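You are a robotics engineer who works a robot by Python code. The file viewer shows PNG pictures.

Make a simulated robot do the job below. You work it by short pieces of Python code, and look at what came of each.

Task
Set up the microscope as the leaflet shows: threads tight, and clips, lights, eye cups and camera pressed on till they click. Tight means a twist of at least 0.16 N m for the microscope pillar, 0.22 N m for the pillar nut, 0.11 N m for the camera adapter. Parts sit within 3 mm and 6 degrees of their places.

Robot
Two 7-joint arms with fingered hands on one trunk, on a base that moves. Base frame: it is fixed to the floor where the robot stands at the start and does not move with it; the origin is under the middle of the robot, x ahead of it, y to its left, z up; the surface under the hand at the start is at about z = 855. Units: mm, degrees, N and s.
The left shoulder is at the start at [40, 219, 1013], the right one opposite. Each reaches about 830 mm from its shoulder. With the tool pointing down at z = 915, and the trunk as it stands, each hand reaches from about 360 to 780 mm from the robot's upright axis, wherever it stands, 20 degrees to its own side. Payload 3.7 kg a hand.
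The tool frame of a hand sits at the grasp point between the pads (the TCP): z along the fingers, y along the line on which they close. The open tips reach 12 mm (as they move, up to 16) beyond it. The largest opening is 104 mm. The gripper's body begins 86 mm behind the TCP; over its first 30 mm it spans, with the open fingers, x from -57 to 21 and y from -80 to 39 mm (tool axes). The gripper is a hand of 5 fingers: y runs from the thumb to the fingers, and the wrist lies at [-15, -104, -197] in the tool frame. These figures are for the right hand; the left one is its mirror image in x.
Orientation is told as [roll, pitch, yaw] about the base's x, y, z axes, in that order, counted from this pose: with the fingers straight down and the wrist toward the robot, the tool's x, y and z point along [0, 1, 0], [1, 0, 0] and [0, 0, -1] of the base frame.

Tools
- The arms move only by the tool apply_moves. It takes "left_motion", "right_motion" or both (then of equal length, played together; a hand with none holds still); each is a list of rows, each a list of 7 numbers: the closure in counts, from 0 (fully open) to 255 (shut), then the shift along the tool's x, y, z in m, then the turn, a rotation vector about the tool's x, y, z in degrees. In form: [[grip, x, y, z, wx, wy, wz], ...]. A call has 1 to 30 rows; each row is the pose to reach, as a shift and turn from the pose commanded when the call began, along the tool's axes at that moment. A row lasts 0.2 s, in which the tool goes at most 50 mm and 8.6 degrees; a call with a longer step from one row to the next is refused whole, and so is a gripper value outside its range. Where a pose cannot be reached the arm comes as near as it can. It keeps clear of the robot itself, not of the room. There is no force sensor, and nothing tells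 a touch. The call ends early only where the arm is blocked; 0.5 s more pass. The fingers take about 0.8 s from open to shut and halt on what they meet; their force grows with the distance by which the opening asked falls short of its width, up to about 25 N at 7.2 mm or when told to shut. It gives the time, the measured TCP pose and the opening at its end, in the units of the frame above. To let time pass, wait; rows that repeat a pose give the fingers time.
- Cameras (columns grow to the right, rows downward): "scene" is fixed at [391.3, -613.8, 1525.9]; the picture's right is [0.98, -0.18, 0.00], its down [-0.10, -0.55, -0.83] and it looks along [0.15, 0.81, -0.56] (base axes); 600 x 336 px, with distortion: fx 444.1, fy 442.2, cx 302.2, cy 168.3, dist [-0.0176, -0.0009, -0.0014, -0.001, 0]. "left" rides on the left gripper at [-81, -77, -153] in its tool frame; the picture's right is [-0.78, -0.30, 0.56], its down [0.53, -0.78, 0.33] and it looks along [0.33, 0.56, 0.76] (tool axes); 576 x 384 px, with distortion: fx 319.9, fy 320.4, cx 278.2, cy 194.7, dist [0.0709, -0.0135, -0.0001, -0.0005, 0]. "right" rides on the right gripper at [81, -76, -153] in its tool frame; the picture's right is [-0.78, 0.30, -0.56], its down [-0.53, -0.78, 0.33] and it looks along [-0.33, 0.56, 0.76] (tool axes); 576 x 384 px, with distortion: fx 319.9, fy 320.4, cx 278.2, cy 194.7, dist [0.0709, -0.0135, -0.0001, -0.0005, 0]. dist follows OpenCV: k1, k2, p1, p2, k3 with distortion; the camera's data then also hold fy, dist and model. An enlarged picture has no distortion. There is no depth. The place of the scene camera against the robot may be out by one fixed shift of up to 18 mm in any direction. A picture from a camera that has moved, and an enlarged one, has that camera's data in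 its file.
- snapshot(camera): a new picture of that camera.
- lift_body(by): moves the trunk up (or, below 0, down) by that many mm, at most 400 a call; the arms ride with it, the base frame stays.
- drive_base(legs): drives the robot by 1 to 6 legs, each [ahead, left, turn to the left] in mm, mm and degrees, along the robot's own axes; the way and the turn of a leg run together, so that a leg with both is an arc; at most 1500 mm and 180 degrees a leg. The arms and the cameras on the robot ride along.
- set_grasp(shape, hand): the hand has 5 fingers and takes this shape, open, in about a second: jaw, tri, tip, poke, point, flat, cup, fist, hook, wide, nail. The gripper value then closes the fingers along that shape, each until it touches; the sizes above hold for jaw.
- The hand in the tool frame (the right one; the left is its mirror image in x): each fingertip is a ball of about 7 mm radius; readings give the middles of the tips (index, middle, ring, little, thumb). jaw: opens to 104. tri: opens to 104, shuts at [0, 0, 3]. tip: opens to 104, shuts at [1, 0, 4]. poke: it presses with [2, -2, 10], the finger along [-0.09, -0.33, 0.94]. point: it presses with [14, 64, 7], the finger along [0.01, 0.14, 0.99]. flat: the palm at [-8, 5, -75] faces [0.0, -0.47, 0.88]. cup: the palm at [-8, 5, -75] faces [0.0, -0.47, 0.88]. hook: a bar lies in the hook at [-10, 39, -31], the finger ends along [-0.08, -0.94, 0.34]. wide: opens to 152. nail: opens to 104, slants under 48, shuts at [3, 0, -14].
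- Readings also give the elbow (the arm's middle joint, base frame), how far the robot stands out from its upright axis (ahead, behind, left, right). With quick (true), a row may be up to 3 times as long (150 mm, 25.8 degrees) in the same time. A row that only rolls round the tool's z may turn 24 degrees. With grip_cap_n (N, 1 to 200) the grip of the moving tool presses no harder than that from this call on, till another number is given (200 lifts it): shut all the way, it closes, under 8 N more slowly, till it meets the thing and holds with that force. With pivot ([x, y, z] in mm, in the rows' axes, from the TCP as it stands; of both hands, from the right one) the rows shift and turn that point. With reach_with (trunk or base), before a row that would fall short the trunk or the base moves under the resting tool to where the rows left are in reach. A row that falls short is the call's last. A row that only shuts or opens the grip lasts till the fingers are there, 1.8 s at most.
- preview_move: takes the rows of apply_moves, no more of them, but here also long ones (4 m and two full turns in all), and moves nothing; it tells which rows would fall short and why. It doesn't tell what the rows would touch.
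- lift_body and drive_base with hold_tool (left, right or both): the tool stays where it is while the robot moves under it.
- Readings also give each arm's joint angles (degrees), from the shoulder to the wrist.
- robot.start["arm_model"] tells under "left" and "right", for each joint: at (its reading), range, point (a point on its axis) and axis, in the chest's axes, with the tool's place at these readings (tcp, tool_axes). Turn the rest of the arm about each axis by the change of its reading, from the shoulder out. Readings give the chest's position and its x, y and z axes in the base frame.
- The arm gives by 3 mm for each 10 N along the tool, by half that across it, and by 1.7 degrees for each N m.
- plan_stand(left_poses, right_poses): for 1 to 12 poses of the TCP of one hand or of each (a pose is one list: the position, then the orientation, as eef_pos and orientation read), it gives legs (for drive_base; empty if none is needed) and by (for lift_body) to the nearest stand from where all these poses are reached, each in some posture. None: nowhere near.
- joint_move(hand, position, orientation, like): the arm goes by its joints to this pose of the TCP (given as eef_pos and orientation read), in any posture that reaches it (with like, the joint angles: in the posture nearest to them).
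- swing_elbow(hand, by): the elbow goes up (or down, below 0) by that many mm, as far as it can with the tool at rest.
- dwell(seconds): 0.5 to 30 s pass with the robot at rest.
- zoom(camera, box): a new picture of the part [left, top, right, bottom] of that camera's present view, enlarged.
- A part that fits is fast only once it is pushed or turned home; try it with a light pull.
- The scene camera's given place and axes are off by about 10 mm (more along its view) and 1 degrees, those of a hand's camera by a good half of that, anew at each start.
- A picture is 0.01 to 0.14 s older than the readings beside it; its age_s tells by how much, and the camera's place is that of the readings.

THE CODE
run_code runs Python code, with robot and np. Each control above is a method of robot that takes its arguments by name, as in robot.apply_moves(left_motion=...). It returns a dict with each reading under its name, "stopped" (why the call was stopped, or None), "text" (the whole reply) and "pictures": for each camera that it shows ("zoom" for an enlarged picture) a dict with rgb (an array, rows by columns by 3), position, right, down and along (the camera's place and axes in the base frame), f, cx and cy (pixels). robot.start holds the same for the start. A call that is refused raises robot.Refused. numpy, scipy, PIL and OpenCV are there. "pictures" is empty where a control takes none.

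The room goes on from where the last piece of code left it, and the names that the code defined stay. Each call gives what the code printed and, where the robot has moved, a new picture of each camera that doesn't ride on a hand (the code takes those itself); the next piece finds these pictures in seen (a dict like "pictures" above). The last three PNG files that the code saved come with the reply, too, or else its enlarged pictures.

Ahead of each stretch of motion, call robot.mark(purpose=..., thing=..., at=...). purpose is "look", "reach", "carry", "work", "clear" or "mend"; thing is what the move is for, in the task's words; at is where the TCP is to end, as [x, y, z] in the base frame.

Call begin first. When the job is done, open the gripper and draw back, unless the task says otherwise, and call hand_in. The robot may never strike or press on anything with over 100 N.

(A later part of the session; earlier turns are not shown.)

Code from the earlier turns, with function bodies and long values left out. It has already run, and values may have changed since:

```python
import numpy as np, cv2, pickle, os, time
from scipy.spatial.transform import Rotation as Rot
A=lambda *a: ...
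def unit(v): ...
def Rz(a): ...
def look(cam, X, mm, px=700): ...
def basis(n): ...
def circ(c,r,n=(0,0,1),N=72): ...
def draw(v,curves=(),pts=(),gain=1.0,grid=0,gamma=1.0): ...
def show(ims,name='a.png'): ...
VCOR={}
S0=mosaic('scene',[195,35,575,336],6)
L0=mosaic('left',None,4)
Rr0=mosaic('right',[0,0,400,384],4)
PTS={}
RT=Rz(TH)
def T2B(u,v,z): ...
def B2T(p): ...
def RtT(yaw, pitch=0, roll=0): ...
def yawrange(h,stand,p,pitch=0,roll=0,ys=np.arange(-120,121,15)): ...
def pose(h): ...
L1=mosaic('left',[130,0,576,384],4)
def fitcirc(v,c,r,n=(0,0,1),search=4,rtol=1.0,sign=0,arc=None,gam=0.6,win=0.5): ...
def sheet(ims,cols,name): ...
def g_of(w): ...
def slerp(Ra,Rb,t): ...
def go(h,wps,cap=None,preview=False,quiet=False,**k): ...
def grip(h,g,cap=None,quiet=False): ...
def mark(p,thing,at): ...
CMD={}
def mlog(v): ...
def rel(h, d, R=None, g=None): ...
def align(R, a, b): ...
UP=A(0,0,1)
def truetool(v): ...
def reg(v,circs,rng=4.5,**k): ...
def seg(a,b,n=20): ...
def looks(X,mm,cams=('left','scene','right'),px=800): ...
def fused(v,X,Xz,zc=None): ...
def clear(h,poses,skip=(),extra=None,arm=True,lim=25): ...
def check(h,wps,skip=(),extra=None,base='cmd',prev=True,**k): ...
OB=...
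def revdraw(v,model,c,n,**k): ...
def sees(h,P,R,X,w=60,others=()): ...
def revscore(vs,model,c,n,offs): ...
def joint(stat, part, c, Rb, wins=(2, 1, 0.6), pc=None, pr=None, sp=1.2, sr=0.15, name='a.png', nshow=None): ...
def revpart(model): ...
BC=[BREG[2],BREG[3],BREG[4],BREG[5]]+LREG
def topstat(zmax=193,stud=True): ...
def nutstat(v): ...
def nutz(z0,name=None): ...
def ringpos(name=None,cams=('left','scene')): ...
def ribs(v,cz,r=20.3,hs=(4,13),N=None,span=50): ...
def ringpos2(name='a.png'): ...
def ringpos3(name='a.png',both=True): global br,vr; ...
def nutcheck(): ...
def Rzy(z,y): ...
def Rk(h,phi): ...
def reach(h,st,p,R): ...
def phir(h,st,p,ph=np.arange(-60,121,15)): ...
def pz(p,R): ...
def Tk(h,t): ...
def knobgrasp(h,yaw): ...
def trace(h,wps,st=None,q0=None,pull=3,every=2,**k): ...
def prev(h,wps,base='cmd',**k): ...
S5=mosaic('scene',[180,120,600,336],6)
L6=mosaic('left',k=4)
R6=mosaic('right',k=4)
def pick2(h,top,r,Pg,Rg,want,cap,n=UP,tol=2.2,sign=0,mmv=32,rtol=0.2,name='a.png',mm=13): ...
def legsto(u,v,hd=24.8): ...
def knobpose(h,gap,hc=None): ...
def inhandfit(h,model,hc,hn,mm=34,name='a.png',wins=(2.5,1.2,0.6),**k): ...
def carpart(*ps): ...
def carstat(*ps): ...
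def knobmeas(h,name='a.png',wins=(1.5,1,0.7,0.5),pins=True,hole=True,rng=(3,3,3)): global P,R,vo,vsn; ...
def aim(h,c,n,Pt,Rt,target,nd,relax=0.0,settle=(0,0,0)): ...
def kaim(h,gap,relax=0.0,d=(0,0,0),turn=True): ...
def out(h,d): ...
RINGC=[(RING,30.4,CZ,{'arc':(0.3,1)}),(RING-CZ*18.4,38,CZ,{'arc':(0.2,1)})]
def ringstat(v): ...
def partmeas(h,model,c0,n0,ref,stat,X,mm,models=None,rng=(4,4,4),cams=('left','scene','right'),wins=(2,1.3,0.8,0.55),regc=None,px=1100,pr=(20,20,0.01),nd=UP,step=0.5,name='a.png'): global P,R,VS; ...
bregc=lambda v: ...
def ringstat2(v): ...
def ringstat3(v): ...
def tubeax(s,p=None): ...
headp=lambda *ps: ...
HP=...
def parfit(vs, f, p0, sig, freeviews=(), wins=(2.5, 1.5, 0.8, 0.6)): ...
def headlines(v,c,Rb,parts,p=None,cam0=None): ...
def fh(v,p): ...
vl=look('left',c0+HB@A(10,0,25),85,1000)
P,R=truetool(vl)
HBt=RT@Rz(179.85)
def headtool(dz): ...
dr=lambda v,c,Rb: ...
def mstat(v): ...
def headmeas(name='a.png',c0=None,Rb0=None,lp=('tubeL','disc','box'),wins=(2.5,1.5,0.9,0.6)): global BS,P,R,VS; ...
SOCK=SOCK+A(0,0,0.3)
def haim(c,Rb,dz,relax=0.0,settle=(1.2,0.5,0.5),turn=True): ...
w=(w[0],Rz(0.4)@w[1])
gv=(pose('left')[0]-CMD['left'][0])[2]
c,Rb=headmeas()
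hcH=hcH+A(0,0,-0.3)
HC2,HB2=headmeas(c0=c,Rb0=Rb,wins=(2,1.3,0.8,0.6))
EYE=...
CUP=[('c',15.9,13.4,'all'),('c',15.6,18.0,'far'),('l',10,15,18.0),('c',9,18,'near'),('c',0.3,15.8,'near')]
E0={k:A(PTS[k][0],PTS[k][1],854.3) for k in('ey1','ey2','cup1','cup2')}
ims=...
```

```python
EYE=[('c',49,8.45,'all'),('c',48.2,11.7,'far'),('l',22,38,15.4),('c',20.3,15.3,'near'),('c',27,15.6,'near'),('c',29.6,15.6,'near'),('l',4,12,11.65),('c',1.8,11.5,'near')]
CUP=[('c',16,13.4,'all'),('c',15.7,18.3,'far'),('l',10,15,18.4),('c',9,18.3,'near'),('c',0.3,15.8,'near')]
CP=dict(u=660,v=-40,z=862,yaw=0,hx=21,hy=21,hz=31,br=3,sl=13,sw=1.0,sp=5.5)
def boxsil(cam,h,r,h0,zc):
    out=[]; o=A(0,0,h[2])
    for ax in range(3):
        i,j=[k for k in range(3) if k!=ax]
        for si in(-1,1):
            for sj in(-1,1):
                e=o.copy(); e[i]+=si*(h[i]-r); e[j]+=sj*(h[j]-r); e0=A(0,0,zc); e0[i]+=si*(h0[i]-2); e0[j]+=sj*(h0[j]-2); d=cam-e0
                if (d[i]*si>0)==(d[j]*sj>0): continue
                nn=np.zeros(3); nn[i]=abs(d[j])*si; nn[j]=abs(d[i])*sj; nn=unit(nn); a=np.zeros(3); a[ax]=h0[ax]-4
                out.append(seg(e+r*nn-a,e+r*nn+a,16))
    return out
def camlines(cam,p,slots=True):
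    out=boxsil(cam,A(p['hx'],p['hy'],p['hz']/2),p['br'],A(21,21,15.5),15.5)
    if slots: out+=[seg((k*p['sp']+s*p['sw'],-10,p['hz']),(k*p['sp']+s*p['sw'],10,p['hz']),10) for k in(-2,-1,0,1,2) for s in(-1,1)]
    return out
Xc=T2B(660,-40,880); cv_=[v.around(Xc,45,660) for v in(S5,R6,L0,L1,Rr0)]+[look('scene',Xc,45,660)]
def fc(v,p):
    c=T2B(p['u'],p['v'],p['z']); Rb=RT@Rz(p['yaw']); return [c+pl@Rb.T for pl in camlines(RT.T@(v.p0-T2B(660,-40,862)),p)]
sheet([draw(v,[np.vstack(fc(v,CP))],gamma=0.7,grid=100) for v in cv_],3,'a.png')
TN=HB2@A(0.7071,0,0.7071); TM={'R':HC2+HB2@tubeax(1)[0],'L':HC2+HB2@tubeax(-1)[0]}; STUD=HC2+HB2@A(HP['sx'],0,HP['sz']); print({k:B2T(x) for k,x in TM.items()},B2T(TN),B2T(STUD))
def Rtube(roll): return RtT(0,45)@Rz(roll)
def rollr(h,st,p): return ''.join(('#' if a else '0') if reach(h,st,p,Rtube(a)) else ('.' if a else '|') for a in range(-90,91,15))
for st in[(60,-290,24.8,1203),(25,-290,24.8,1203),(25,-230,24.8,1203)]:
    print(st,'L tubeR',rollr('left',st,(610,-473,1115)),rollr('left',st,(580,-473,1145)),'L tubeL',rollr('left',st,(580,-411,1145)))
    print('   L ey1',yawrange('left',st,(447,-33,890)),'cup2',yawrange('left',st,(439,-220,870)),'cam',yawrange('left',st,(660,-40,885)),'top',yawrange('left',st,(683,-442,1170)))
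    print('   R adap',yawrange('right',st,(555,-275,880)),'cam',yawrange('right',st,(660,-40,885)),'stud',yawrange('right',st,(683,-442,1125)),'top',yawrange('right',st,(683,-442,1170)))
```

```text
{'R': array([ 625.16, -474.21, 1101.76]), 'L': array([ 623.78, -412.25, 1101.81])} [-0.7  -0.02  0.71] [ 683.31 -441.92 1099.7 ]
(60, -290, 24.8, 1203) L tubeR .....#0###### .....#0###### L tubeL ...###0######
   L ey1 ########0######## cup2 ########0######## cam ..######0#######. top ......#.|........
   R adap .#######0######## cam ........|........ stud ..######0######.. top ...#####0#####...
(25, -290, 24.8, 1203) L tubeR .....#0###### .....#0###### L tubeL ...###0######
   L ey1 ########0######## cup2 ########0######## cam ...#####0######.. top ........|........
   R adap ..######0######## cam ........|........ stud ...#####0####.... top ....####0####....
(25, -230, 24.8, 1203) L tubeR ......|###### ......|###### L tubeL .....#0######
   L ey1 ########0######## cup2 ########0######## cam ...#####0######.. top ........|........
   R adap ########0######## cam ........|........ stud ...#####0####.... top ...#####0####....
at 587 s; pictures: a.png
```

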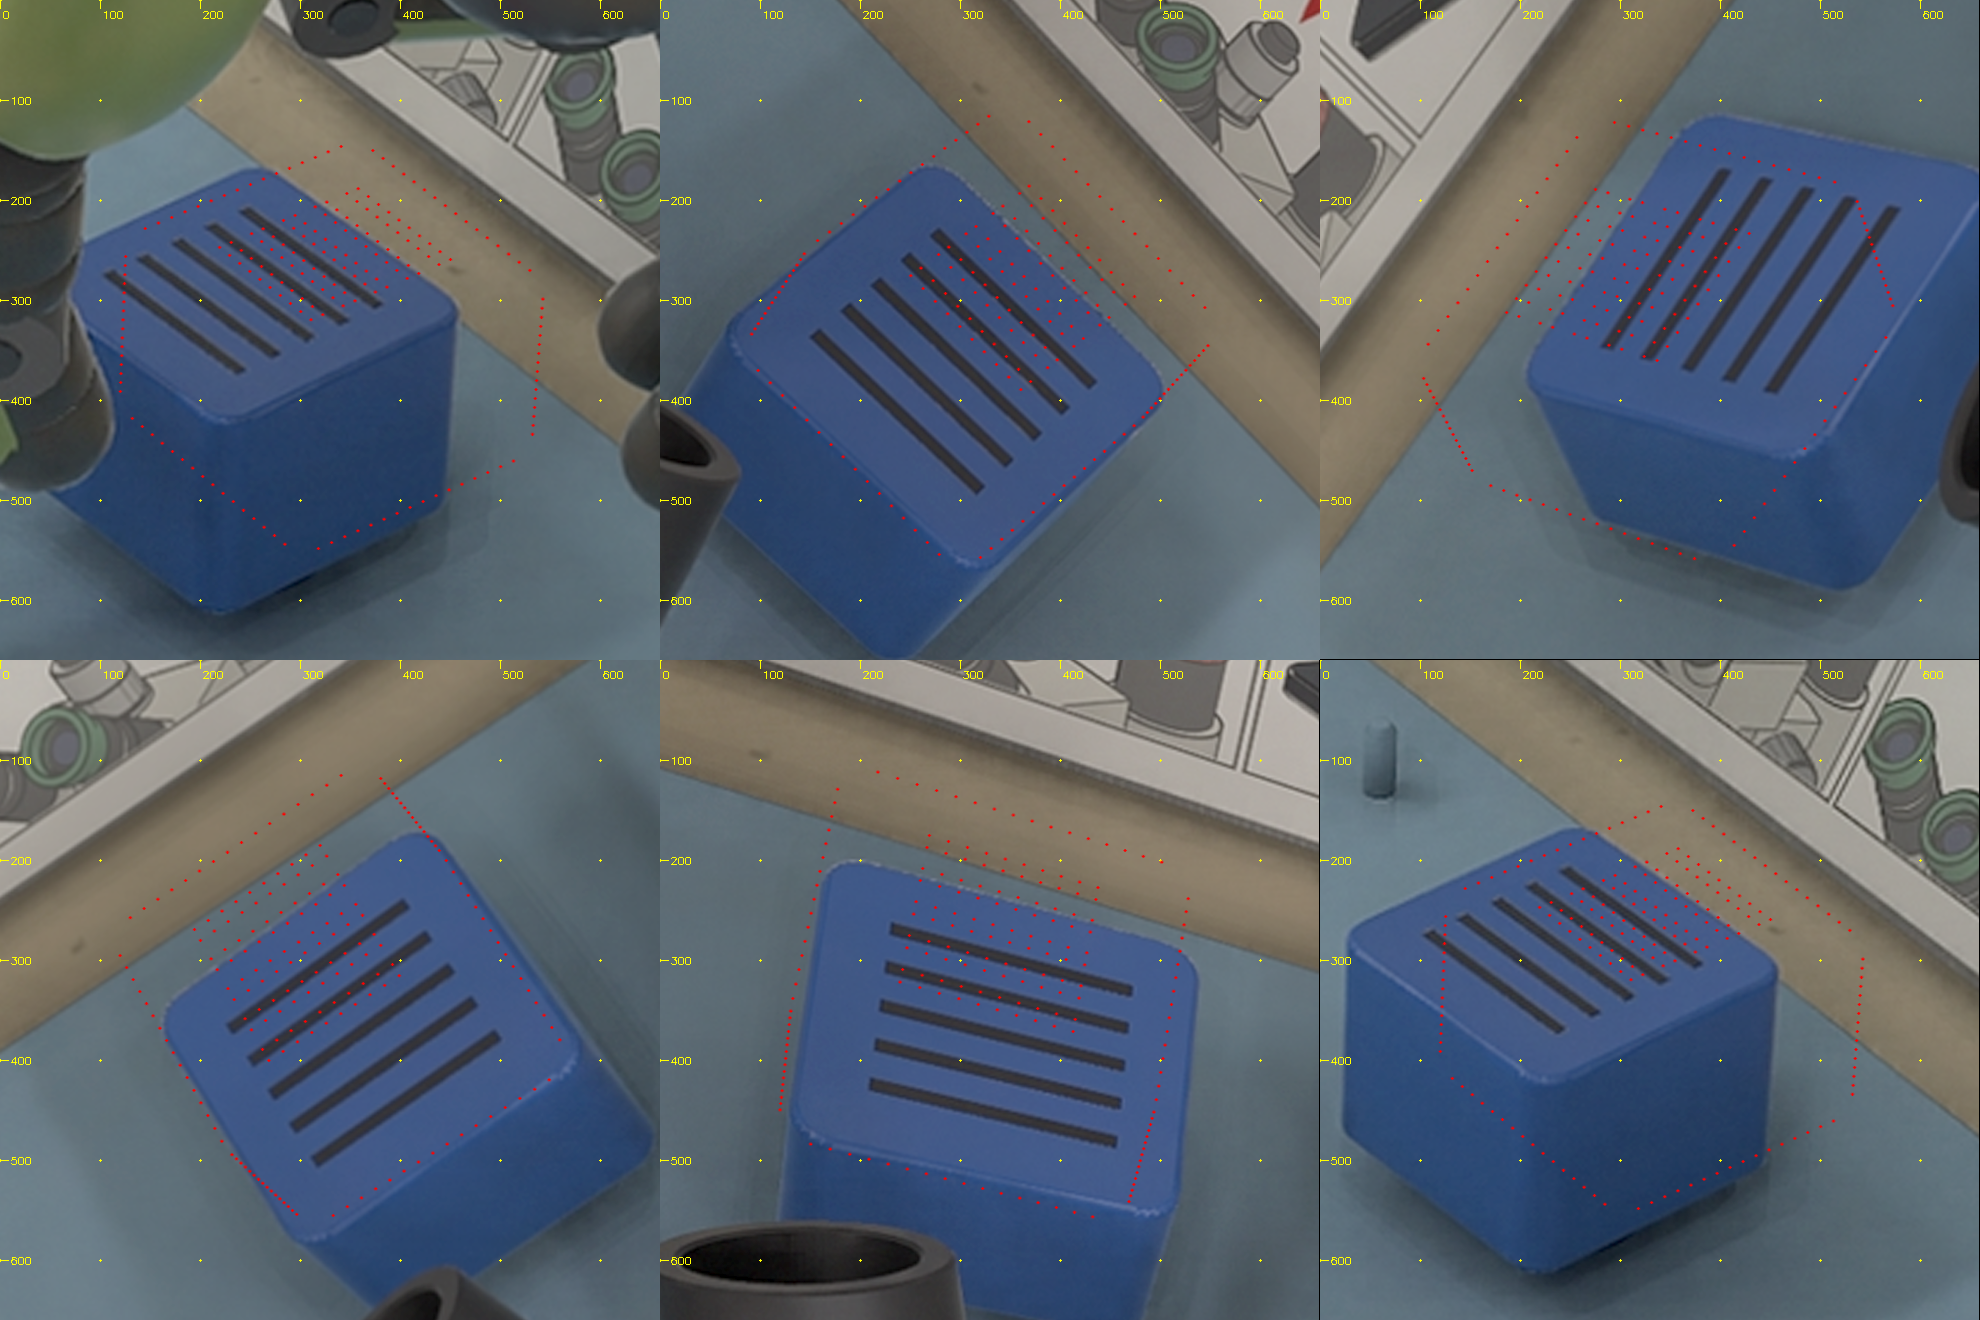

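```python
HC,HB=HC2,HB2
for k,(u_,v_) in dict(hdA=(677,-420),hdB=(677,-464)).items(): OB[k]=(u_,v_,36,1051,1086)
OB['hdS']=(683.3,-442,7,1085,1100); OB['tbL']=(629,-412,17,1075,1113); OB['tbR']=(630,-474,17,1075,1113); OB['cam']=(645,-40,30,854,896)
def Rtube(roll): return align(RtT(0,45),(0,0,1),-TN)@Rz(roll)
def eyeround(k,side,yaw,roll,h0=36.5,back=35):
    Pp=E0[k]+A(0,0,h0); Rp=RtT(yaw); Rt_=Rtube(roll); Pt=TM[side]+TN*(h0-20)
    return [(Pp+A(0,0,150)+RT@A(20,0,0),Rp),(Pp,Rp),(Pp+A(0,0,110),Rp),(Pt+TN*(back+25)+RT@A(-10,70,-20),slerp(Rp,Rt_,0.85)),(Pt+TN*back,Rt_),(Pt,Rt_),(Pt+TN*back,Rt_)]
up=[(CMD['left'][0]+A(0,0,62),None),(T2B(610,-300,1140),RtT(-30))]
for yaw,roll in[(-45,30),(-60,45),(-45,45),(-30,15)]:
    print(yaw,roll,prev('left',up+eyeround('ey2','R',yaw,roll),blend=20,mm=30)); print('     ',prev('left',up+eyeround('cup2','L',yaw,roll,16),blend=20))
```

```text
-45 30 43 left hand would fall short: row 15 (row 15: joint 4 at its end (1 is at the shoulder); short by 29.0 mm and 3.0 degrees; another posture of the arm reaches the last pose; with reach_with the robot looks for a place from which the 
      26 every row is in reach
-60 45 43 every row is in reach
      26 every row is in reach
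-45 45 43 every row is in reach
      26 every row is in reach
-30 15 43 left hand would fall short: row 13, 14, 15, 16, 17, 18, 19 (row 13: joint 4 at its end (1 is at the shoulder); short by 30.0 mm and 0.0 degrees; another posture of the arm reaches the last pose; with reach_with the robot looks for
      26 left hand would fall short: row 16, 17 (row 16: joint 4 at its end (1 is at the shoulder); short by 17.0 mm and 0.0 degrees; another posture of the arm reaches the last pose; with reach_with the robot looks for a place from which
at 587 s; pictures: scene
```

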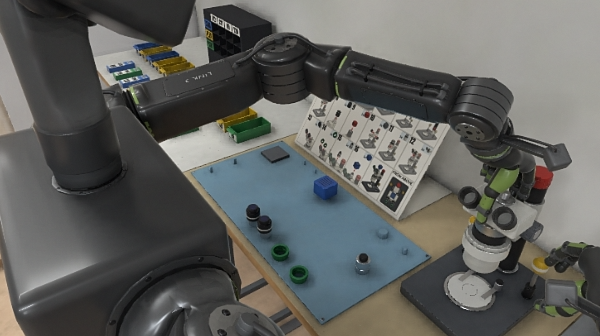

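```python
for k in('ey1','ey2'): OB[k]=tuple(B2T(E0[k])[:2])+(15.6,854,895); OB[k+'t']=tuple(B2T(E0[k])[:2])+(12,854,904)
for y in(-45,-50,-55): clear('left',[(E0['ey2']+A(0,0,36.5),RtT(y),g_of(42))],skip=('ey2',),lim=25)
YE=-48; RE=RtT(YE); PE=E0['ey2']+A(0,0,36.5)
up=[(CMD['left'][0]+A(0,0,62),None),(T2B(620,-330,1150),RtT(-25),g_of(55)),(T2B(500,-100,1020),RtT(-55),g_of(42)),(PE+A(0,0,70),RE,g_of(42)),(PE+A(0,0,36),RE,g_of(42))]
check('left',up,blend=25)
Pt=TM['R']+TN*16.5
nxt=[(PE,RE),(PE+A(0,0,55),RE),(T2B(510,-150,1010),RtT(-55,5)),(Pt+TN*60+RT@A(0,70,-10),slerp(RE,Rtube(45),0.85)),(Pt+TN*33,Rtube(45)),(Pt,Rtube(45))]
print(prev('left',up+nxt,blend=25))
clear('left',[(Pt,Rtube(45),g_of(44))],skip=('tbR',),lim=40)
print(sees('left',Pt+TN*26,Rtube(45),[TM['R'],TM['L'],STUD],28), sees('right',*pose('right'),[TM['R']+TN*10,TM['L']+TN*10],48,[('left',Pt+TN*26,Rtube(45),28)]))
```

```text
clearance left 1 rows: [('ey1', (9.0, 0, 0)), ('ey1t', (12.6, 0, 1)), ('table', (23.8, 0, 0))]
 clearance left 1 rows: [('ey1', (6.5, 0, 0)), ('ey1t', (9.7, 0, 1)), ('table', (23.8, 0, 0)), ('cup1', (24.0, 0, 4))]
 clearance left 1 rows: [('ey1', (4.1, 0, 0)), ('ey1t', (6.9, 0, 1)), ('cup1', (22.6, 0, 4)), ('table', (23.8, 0, 0))]
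 clearance left 41 rows: [('hdA', (-2.0, 0, 8)), ('hdB', (-1.8, 0, 4)), ('tbL', (2.0, 0, 1)), ('tbR', (5.0, 0, 1)), ('ey2t', (16.3, 40, 0)), ('ey1t', (18.5, 40, 0)), ('hdS', (19.9, 1, 4)), ('objb', (21.1, 0, 0)), ('nutN', (21.6, 0, 10)), ('ey2', (21.9, 40, 0)), ('ey1', (23.3, 40, 0))]
  16 every row is in reach
30 every row is in reach
 clearance left 1 rows: [('tbL', (23.8, 0, 0)), ('hdB', (33.0, 0, 0)), ('hdA', (39.0, 0, 0))]
(array([ 409., -480., 1162.]), [(311, 266, 224, 8), (281, 358, 233, 9), (284, 295, 284, -3)]) (array([ 474., -611., 1179.]), [(180, 99, 210, 9), (111, 62, 254, -2)])
at 587 s; pictures: scene
```

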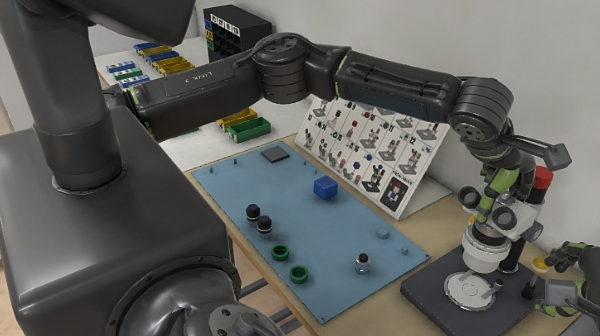

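```python
P0=CMD['left'][0]+RT@A(0,-1.5,0)
up=[(P0+A(0,0,12),None),(P0+A(0,0,80),None),(T2B(620,-330,1155),RtT(-25),g_of(55)),(T2B(500,-100,1020),RtT(-55),g_of(42)),(PE+A(0,0,70),RE,g_of(42)),(PE+A(0,0,36),RE,g_of(42))]
mark('reach','eyepiece',PE)
go('left',up,base='cmd',blend=22,mm=38)
TE={k:E0[k]+A(0,0,49) for k in('ey1','ey2')}
def hover(h,top,r,mmv=30,sign=0,name='a.png',rng=5):
    v=look(h,top,mmv,700); mlog(v); f=fitcirc(v,top,r,search=rng,rtol=0.2,sign=sign); ih,zs=fused(v,f[0],top); Pm,Rm=pose(h); X=Pm+Rm@ih
    print('seen',B2T(X-top),f[1:],zs); show([draw(v,[circ(f[0],f[1])],gamma=0.7)],name); return X
X=hover('left',TE['ey2'],8.45)
def headnow(name='b.png',parts=('tube','box'),cams=('scene','right'),wins=(2,1.2,0.7),free=False):
    global HC,HB,TN,TM,STUD
    vs=looks(HC+HB@A(15,0,25),85,cams,1100); S=[]
    for v in vs:
        if v.cam!='scene':
            b=look(v.cam,T2B(710,-460,960),130,1300)
            if b.key not in VCOR: reg(b,[RINGC[1],BC[7]],verbose=False)
            S.append((b,mstat))
    sp=HC+HB@A(HP['px'],0,0); o=A(HP['px'],0,0); pp=parts if isinstance(parts,dict) else {c:parts for c in cams}
    s,Rb=joint(S,[(v,(lambda ps:lambda v,c,Rb:[p-o for p in headlines(v,c-Rb@o,Rb,ps)])(pp[v.cam])) for v in vs],sp,HB,wins=wins,pc=(3,3,3) if free else (0.08,0.08,0.08),pr=(0.1,0.1,10),sp=2.0,name=name)
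    HC,HB=s-Rb@o,Rb; TN=HB@A(0.7071,0,0.7071); TM={'R':HC+HB@tubeax(1)[0],'L':HC+HB@tubeax(-1)[0]}; STUD=HC+HB@A(HP['sx'],0,HP['sz'])
    print('head: spigot',B2T(s-SOCK),'turn',Rot.from_matrix(RT.T@HB@HBt.T@RT).as_rotvec(degrees=True))
headnow(parts=('tube','box','disc'))
```

```text
left T [448.88 -75.86 928.8 ] [  0.2    0.   -48.15] w 41.5 q [ 74.  82. -91. 137.  69. -44.  11.] elb [ 209.  239. 1180.] t 591.7
   off from aim (table axes) [0.97 4.27 2.  ] [ 0.13 -0.15 -0.15]
seen [0.03 1.99 0.22] (np.float64(8.274113706354916), 0.6444444444444444) [25.05 25.49]
   rS 142/220 sP 343/476 rP 320/444 [('right', [0.01, -0.69, 1.26, -0.11, -0.05, 0.11])]
head: spigot [-0.3  -0.24  0.14] turn [0.04 0.49 1.42]
at 592 s; pictures: scene, a.png, b.png
```

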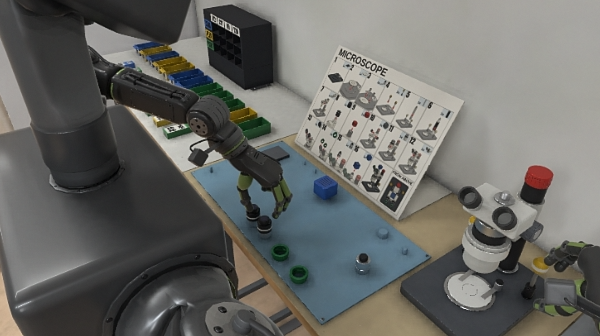

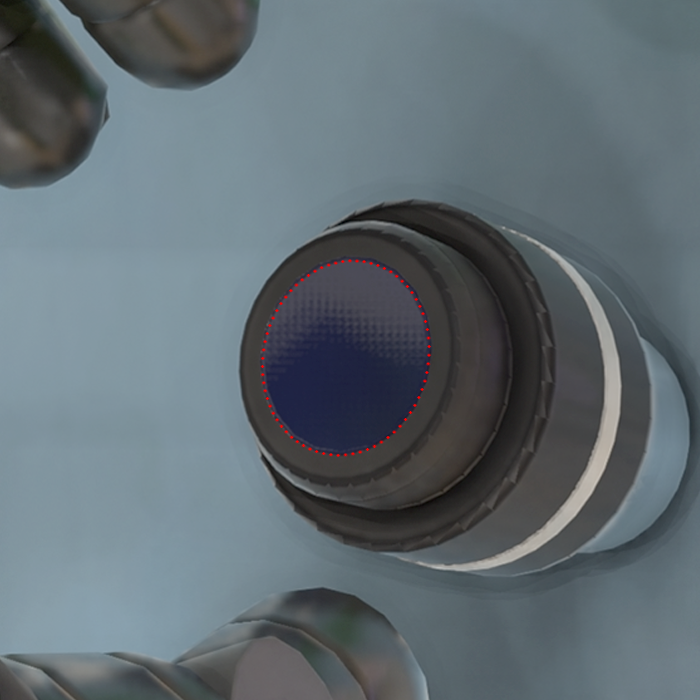

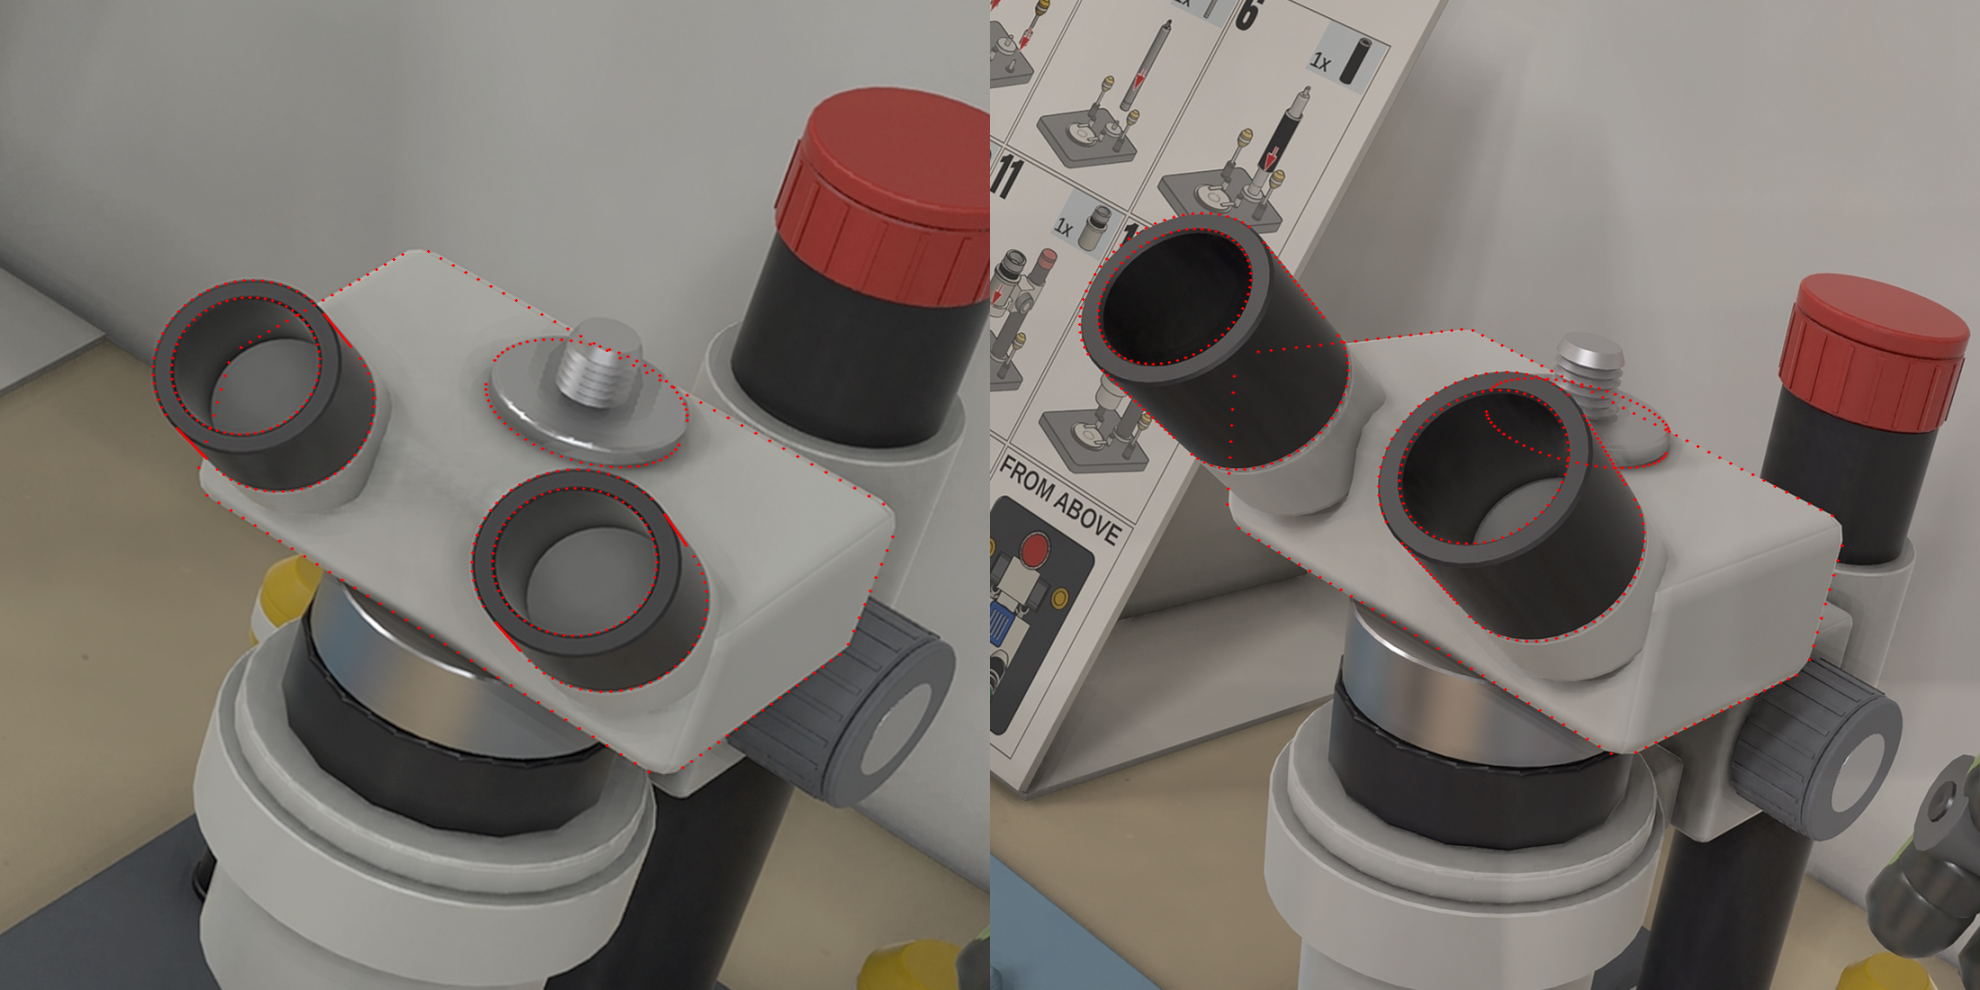

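```python
wantE=A(0,-1.5,-12.5)
ihE,ok=pick2('left',TE['ey2'],8.35,TE['ey2']-RE@wantE+RT@A(-0.6,0.0,-0.3),RE,wantE,12,mmv=30,mm=11)
```

```text
at [ -0.61  -2.23 -12.57] want [  0.   -1.5 -12.5] [-12.24 -12.9 ] (np.float64(8.370421122300662), 0.8111111111111111) give [ 0.55  1.32 -0.1 ]
left T [448.69 -79.85 890.6 ] [  0.2    0.   -48.15] w 23.1 q [ 69.  80. -94. 134.  60. -39.  15.] elb [ 225.  234. 1169.] t 594.2
   tips [[-9.0, 17.2, 4.3], [8.7, 17.6, 4.5], [25.1, -7.0, -57.4], [35.6, -8.0, -62.8], [-0.2, -23.1, 3.3]]
at 594 s; pictures: scene, a.png
```

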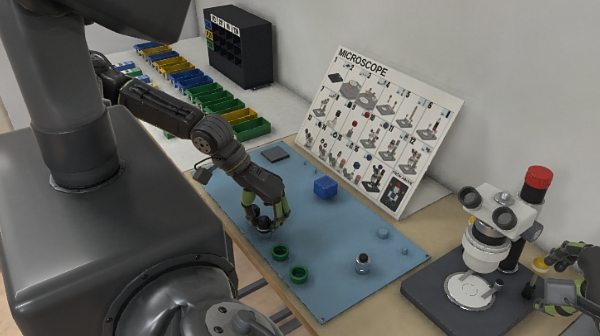

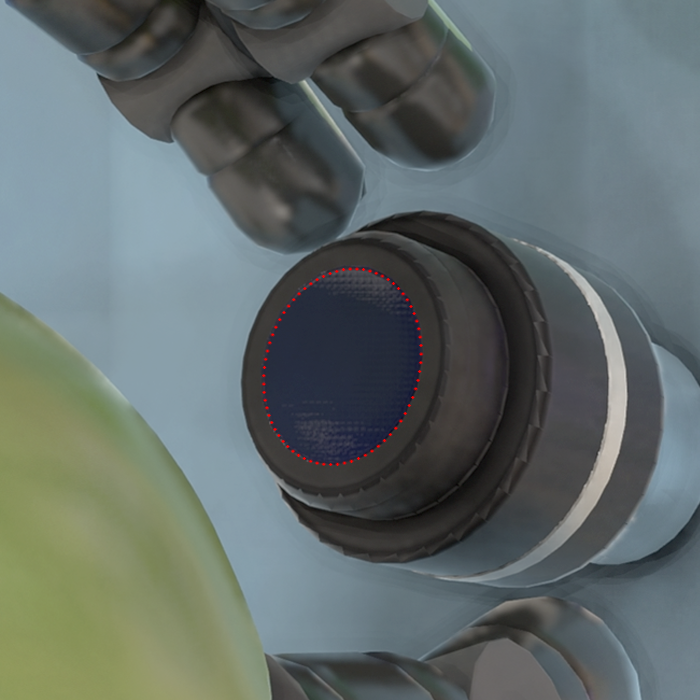

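```python
OB.pop('ey2'); OB.pop('ey2t')
hcE=A(0,-2.6,36.5); hnE=A(0,0,-1.)
def tubepose(side,gap,hc,hn,roll=45):
    Rt_=align(Rtube(roll),hn,TN); return (TM[side]+TN*gap-Rt_@hc,Rt_)
Pt,Rt_=tubepose('R',15,hcE,hnE)
w=[(CMD['left'][0]+A(0,0,70),None),(T2B(510,-150,1020),RtT(-55,5)),(Pt+TN*28+RT@A(0,75,-5),slerp(RE,Rt_,0.85)),(Pt+TN*14,Rt_),(Pt,Rt_)]
check('left',w,extra=[(0,-2,25,12.5),(0,-2,6,16)],blend=25)
mark('carry','eyepiece',Pt-TN*35)
go('left',w,base='cmd',blend=25,mm=38)
Pm,Rm=pose('left'); c0=Pm+Rm@hcE; n0=Rm@hnE
VS=looks(TM['R']+TN*22,62,px=900)
show([revdraw(v,EYE,c0,n0,gamma=0.7) for v in VS[:2]],'a.png'); show([revdraw(VS[2],EYE,c0,n0,gamma=0.7)],'b.png')
```

```text
clearance left 39 rows: [('tbR', (-2.4, 38, 'held')), ('table', (7.1, 0, 'held')), ('ey1', (11.5, 0, 0)), ('ey1t', (15.1, 0, 0)), ('tbL', (19.5, 32, 'held'))]
  15 every row is in reach
left T [ 591.01 -474.28 1140.9 ] [ 35.3  -29.2  -54.15] w 21.0 q [100.  -2. -90. 104.  25. -80.  59.] elb [ 464. -104. 1252.] t 598.6
   off from aim (table axes) [0.61 2.59 1.13] [ 0.02 -0.05 -0.05]
at 599 s; pictures: scene, a.png, b.png
```

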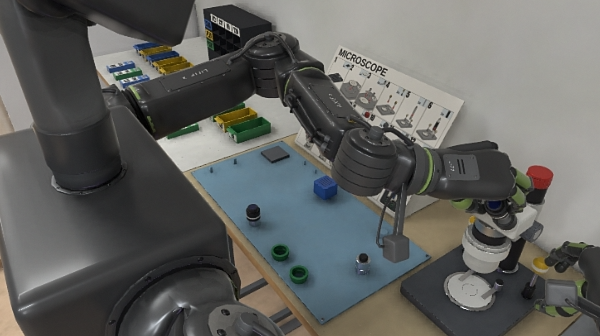

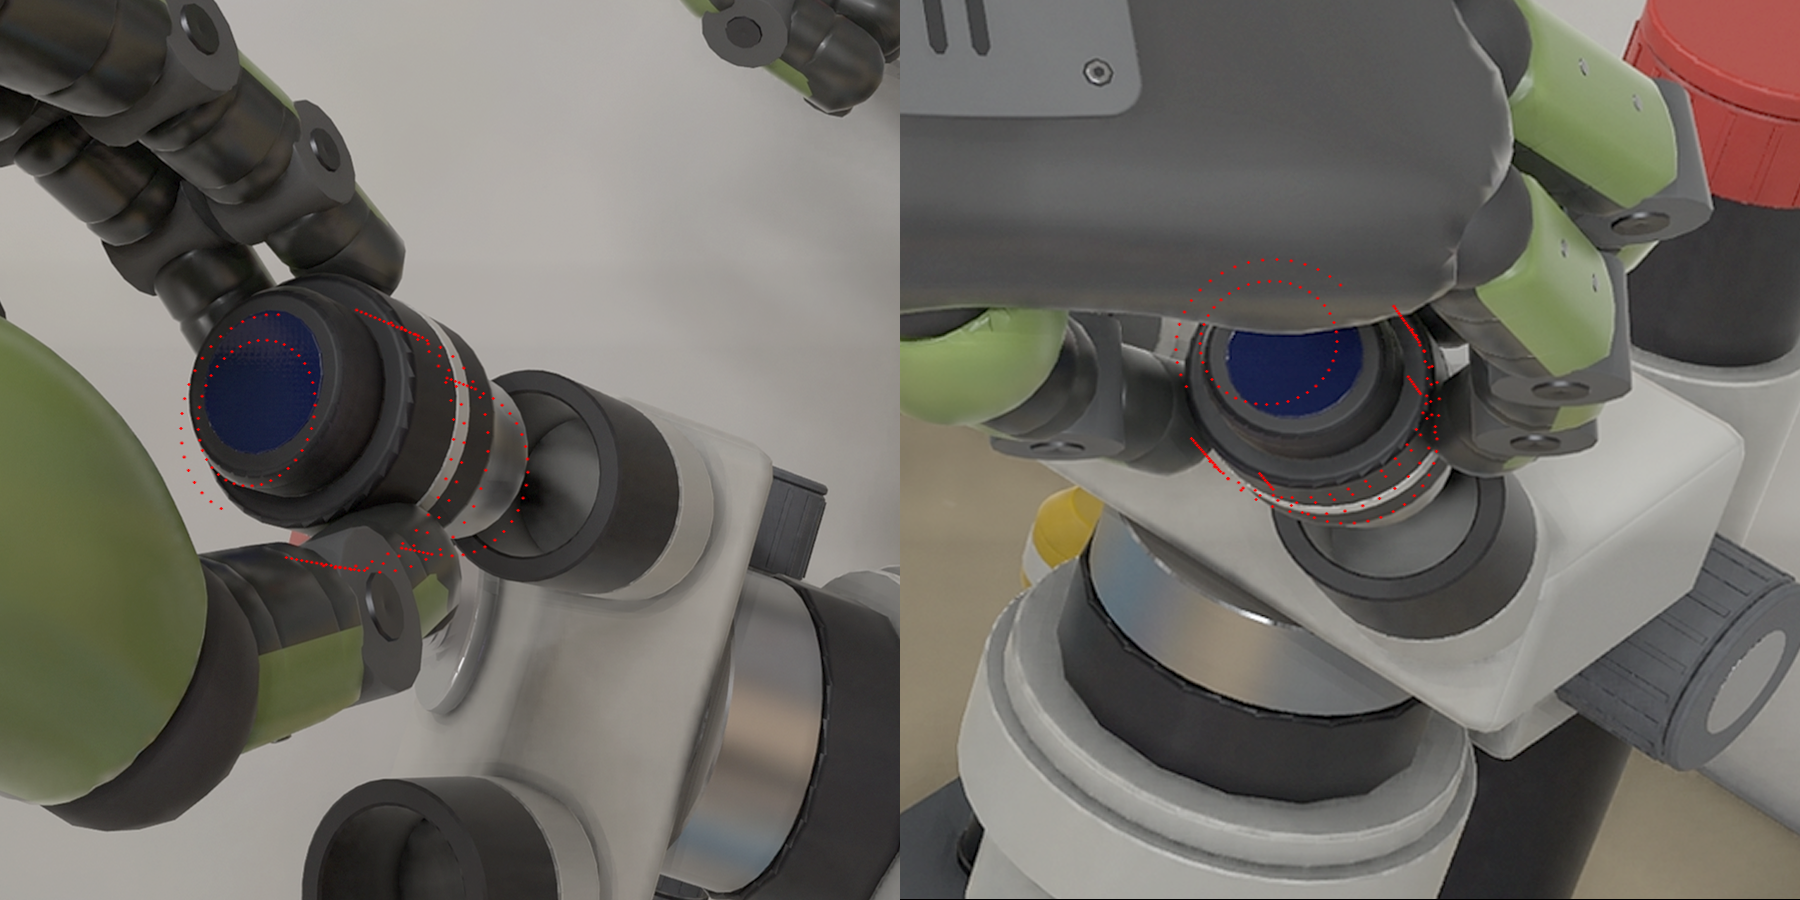

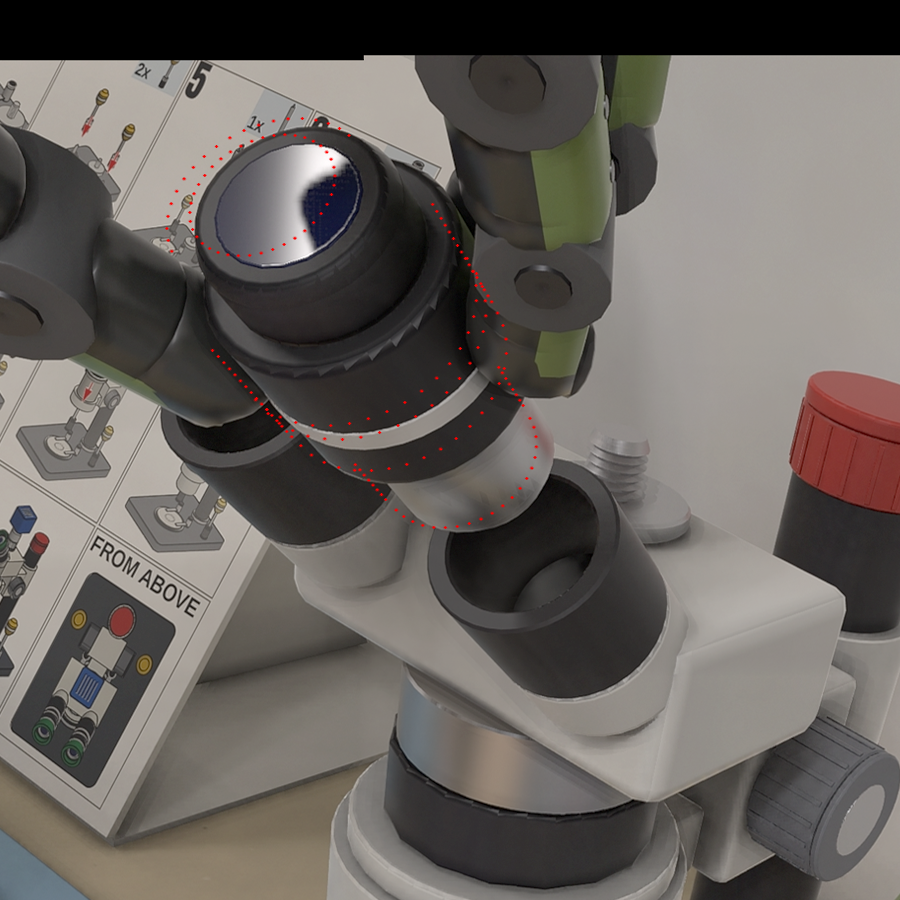

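```python
def hstat(*ps): return lambda v:[HC+p@HB.T for p in headlines(v,HC,HB,ps)]
def TF():
    y=HB@A(0,-1,0); return np.array([y,np.cross(TN,y),TN]).T   # left, up-back, along the tube
def tubemeas(model,hc,hn,ref,models=None,stat=None,rng=3.5,wins=(2,1.3,0.8,0.55),h='left',name='a.png',X=None,mm=70,cams=('left','scene','right'),regc=None,pr=(20,20,0.01),c0=None):
    global P,R,VS
    Pm,Rm=pose(h); n0=Rm@hn; VS=looks(ref+TN*12 if X is None else X,mm,cams,1200); md=lambda v:(models or {}).get(v.cam,model)
    for v in VS:
        if v.cam!='scene' and v.key not in VCOR: reg(v,regc or [(TM[k]-TN*HP['tl'],15.25,TN,{'arc':(0.1,1)}) for k in'LR']+[(TM[k]-TN*0.3,15.2,TN,{'arc':(0.1,1)}) for k in'LR'],rng=5,verbose=False)
    own=[v for v in VS if v.cam==h][0]; P,R=truetool(own); c=P+R@hc if c0 is None else c0
    if rng:
        offs=np.array(np.meshgrid(*[np.arange(-rng,rng+.01,0.5)]*3)).reshape(3,-1).T
        c=c+offs[sum(revscore([v],md(v),c,n0,offs) for v in VS if md(v)).argmax()]
    a,b=basis(n0); stat=stat or hstat('tube','box')
    c,Rb=joint([(v,stat) for v in VS if v.cam!='scene'],[(v,revpart(md(v))) for v in VS if md(v)],c,np.array([a,b,unit(n0)]).T,wins=wins,pr=pr if pr is None else (20,20,20),sp=2.0,name=name); n=Rb[:,2]
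    P,R=truetool(own); F=TF()
    print('part (left,up,along)',F.T@(c-ref),'tilt',np.degrees(F.T@n)[:2],'in hand',R.T@(c-P),R.T@n,'give',F.T@(P-CMD[h][0]),F.T@(pose(h)[0]-CMD[h][0])); return c,n
EYO=[('c',49,8.35,'all'),('c',48.2,11.7,'far'),('c',20.3,15.3,'near'),('c',27,15.6,'near'),('c',29.6,15.6,'near'),('c',1.8,11.5,'near')]
EYR=EYO+[('l',3,12,11.65)]
c,n=tubemeas(EYO,hcE,hnE,TM['R'],{'right':EYR,'scene':[('c',49,8.35,'near'),('c',27,15.6,'near'),('c',29.6,15.6,'near')]})
```

```text
lS 239/304 rS 240/324 lP 129/193 sP 56/88 rP 143/204 [('left', [0.02, 0.16, 0.38, -0.03, 0.0, 0.03]), ('right', [-0.61, -0.86, 1.33, -0.09, -0.14, 0.12])]
part (left,up,along) [ 0.59 -2.07 15.38] tilt [-1.73  0.75] in hand [ 0.1  -2.47 36.11] [-0.03  0.01 -1.  ] give [ 0.64 -1.9  -0.  ] [ 2.57 -1.27  0.34]
at 599 s; pictures: a.png
```

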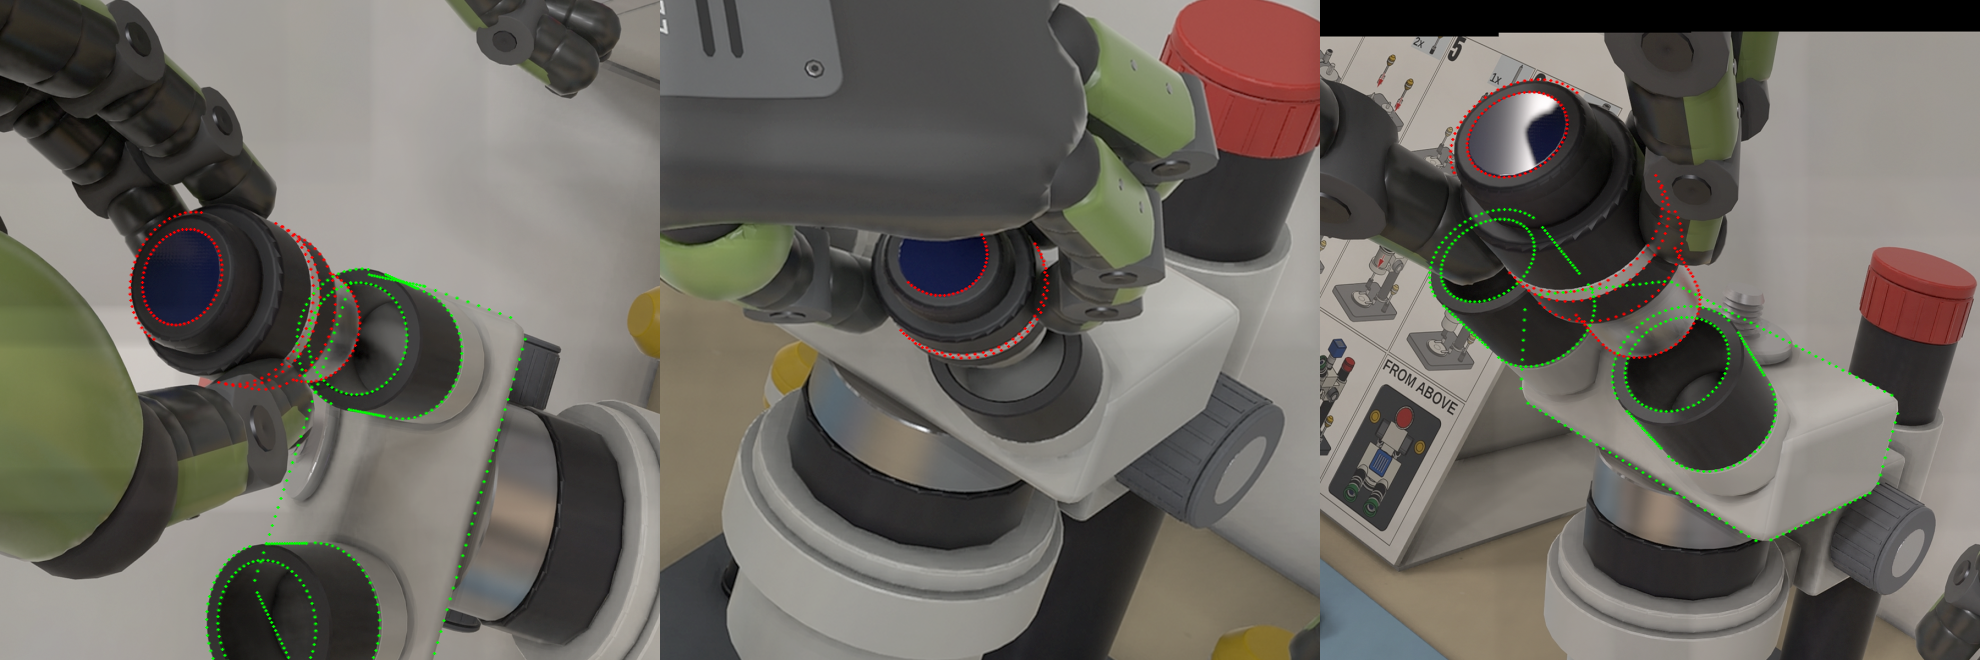

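```python
EYM={'right':EYR,'scene':[('c',49,8.35,'near'),('c',27,15.6,'near'),('c',29.6,15.6,'near')]}
hcE,hnE=R.T@(c-P),R.T@n
go('left',[aim('left',c,n,P,R,TM['R']+TN*4,TN,0.3,(0.8,0.7,0.5))],base='cmd',mm=5,deg=3)
c,n=tubemeas(EYO,hcE,hnE,TM['R'],EYM,rng=2)
```

```text
left T [ 599.85 -475.18 1130.9 ] [ 33.7  -30.   -54.35] w 21.0 q [ 98.  -1. -91. 104.  23. -77.  59.] elb [ 466.  -99. 1241.] t 599.7
   off from aim (table axes) [2.69 0.46 0.17] [-0.19 -0.12  0.18]
   lS 218/296 rS 232/330 lP 133/195 sP 57/90 rP 153/207 [('left', [0.48, -1.78, 1.29, 0.01, 0.09, 0.08]), ('right', [-0.94, -0.99, 1.37, -0.07, -0.08, 0.07])]
part (left,up,along) [-0.97  0.35  3.28] tilt [ 0.21 -0.41] in hand [-0.   -2.67 35.81] [-0.02  0.01 -1.  ] give [-1.1  -1.63 -1.19] [ 0.4  -2.04 -1.77]
at 600 s; pictures: scene, a.png
```

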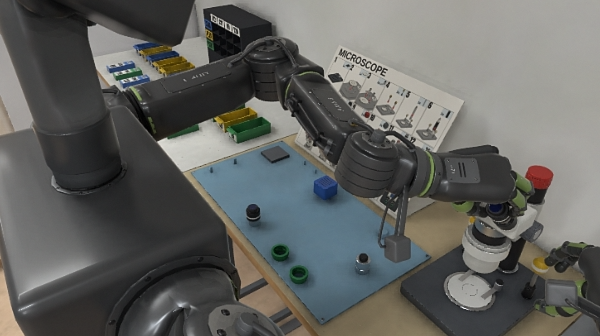

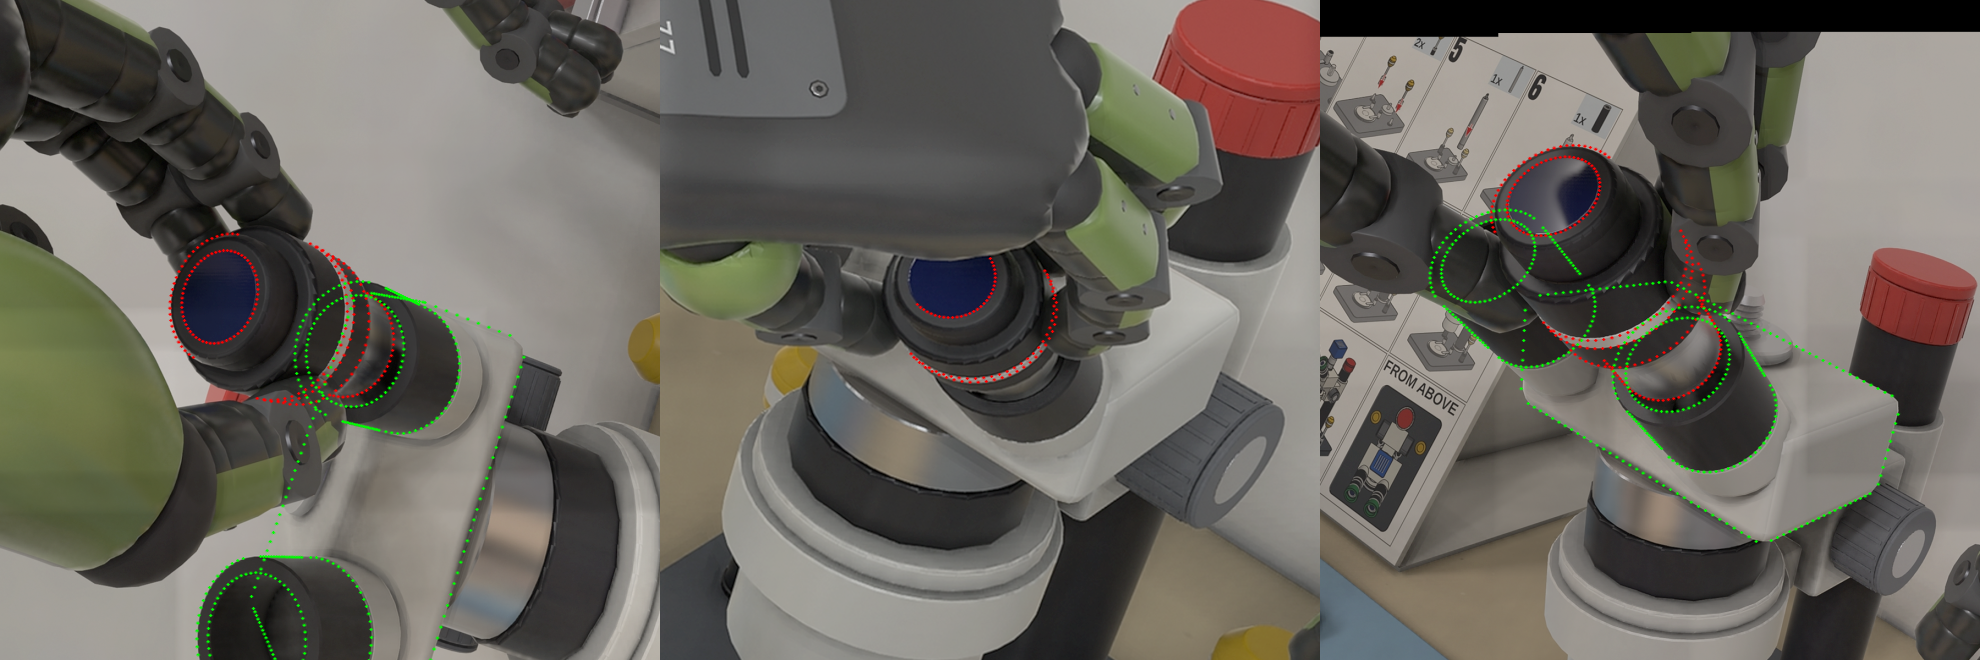

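```python
hcE,hnE=R.T@(c-P),R.T@n
go('left',[aim('left',c,n,P,R,TM['R']+TN*2,n,0.2,(1,0.7,0.5)),aim('left',c,n,P,R,TM['R']-TN*8,n,0.2,(1,0.7,0.5))],base='cmd',mm=3.5,blend=1)
EYO2=EYO[:5]; EYM2={'right':EYO2,'scene':EYM['scene']}
c,n=tubemeas(EYO2,hcE,hnE,TM['R'],EYM2,rng=2.5)
```

```text
left T [ 606.56 -473.77 1121.3 ] [ 33.8  -30.   -54.35] w 21.0 q [ 97.   0. -92. 103.  22. -75.  59.] elb [ 469.  -91. 1236.] t 601.0
   off from aim (table axes) [ 0.93  0.76 -1.57] [-0.14 -0.19  0.23]
   lS 204/288 rS 213/296 lP 108/165 sP 65/90 rP 110/161 [('left', [-0.4, -1.11, 1.5, -0.02, 0.04, -0.0]), ('right', [-0.17, -0.82, 1.51, -0.02, -0.19, -0.06])]
part (left,up,along) [-0.03  0.64 -7.55] tilt [ 1.73 -1.33] in hand [-0.89 -2.27 36.11] [ 0.01  0.01 -1.  ] give [-0.07 -1.1  -0.18] [ 0.74  0.42 -1.78]
at 601 s; pictures: scene, a.png
```

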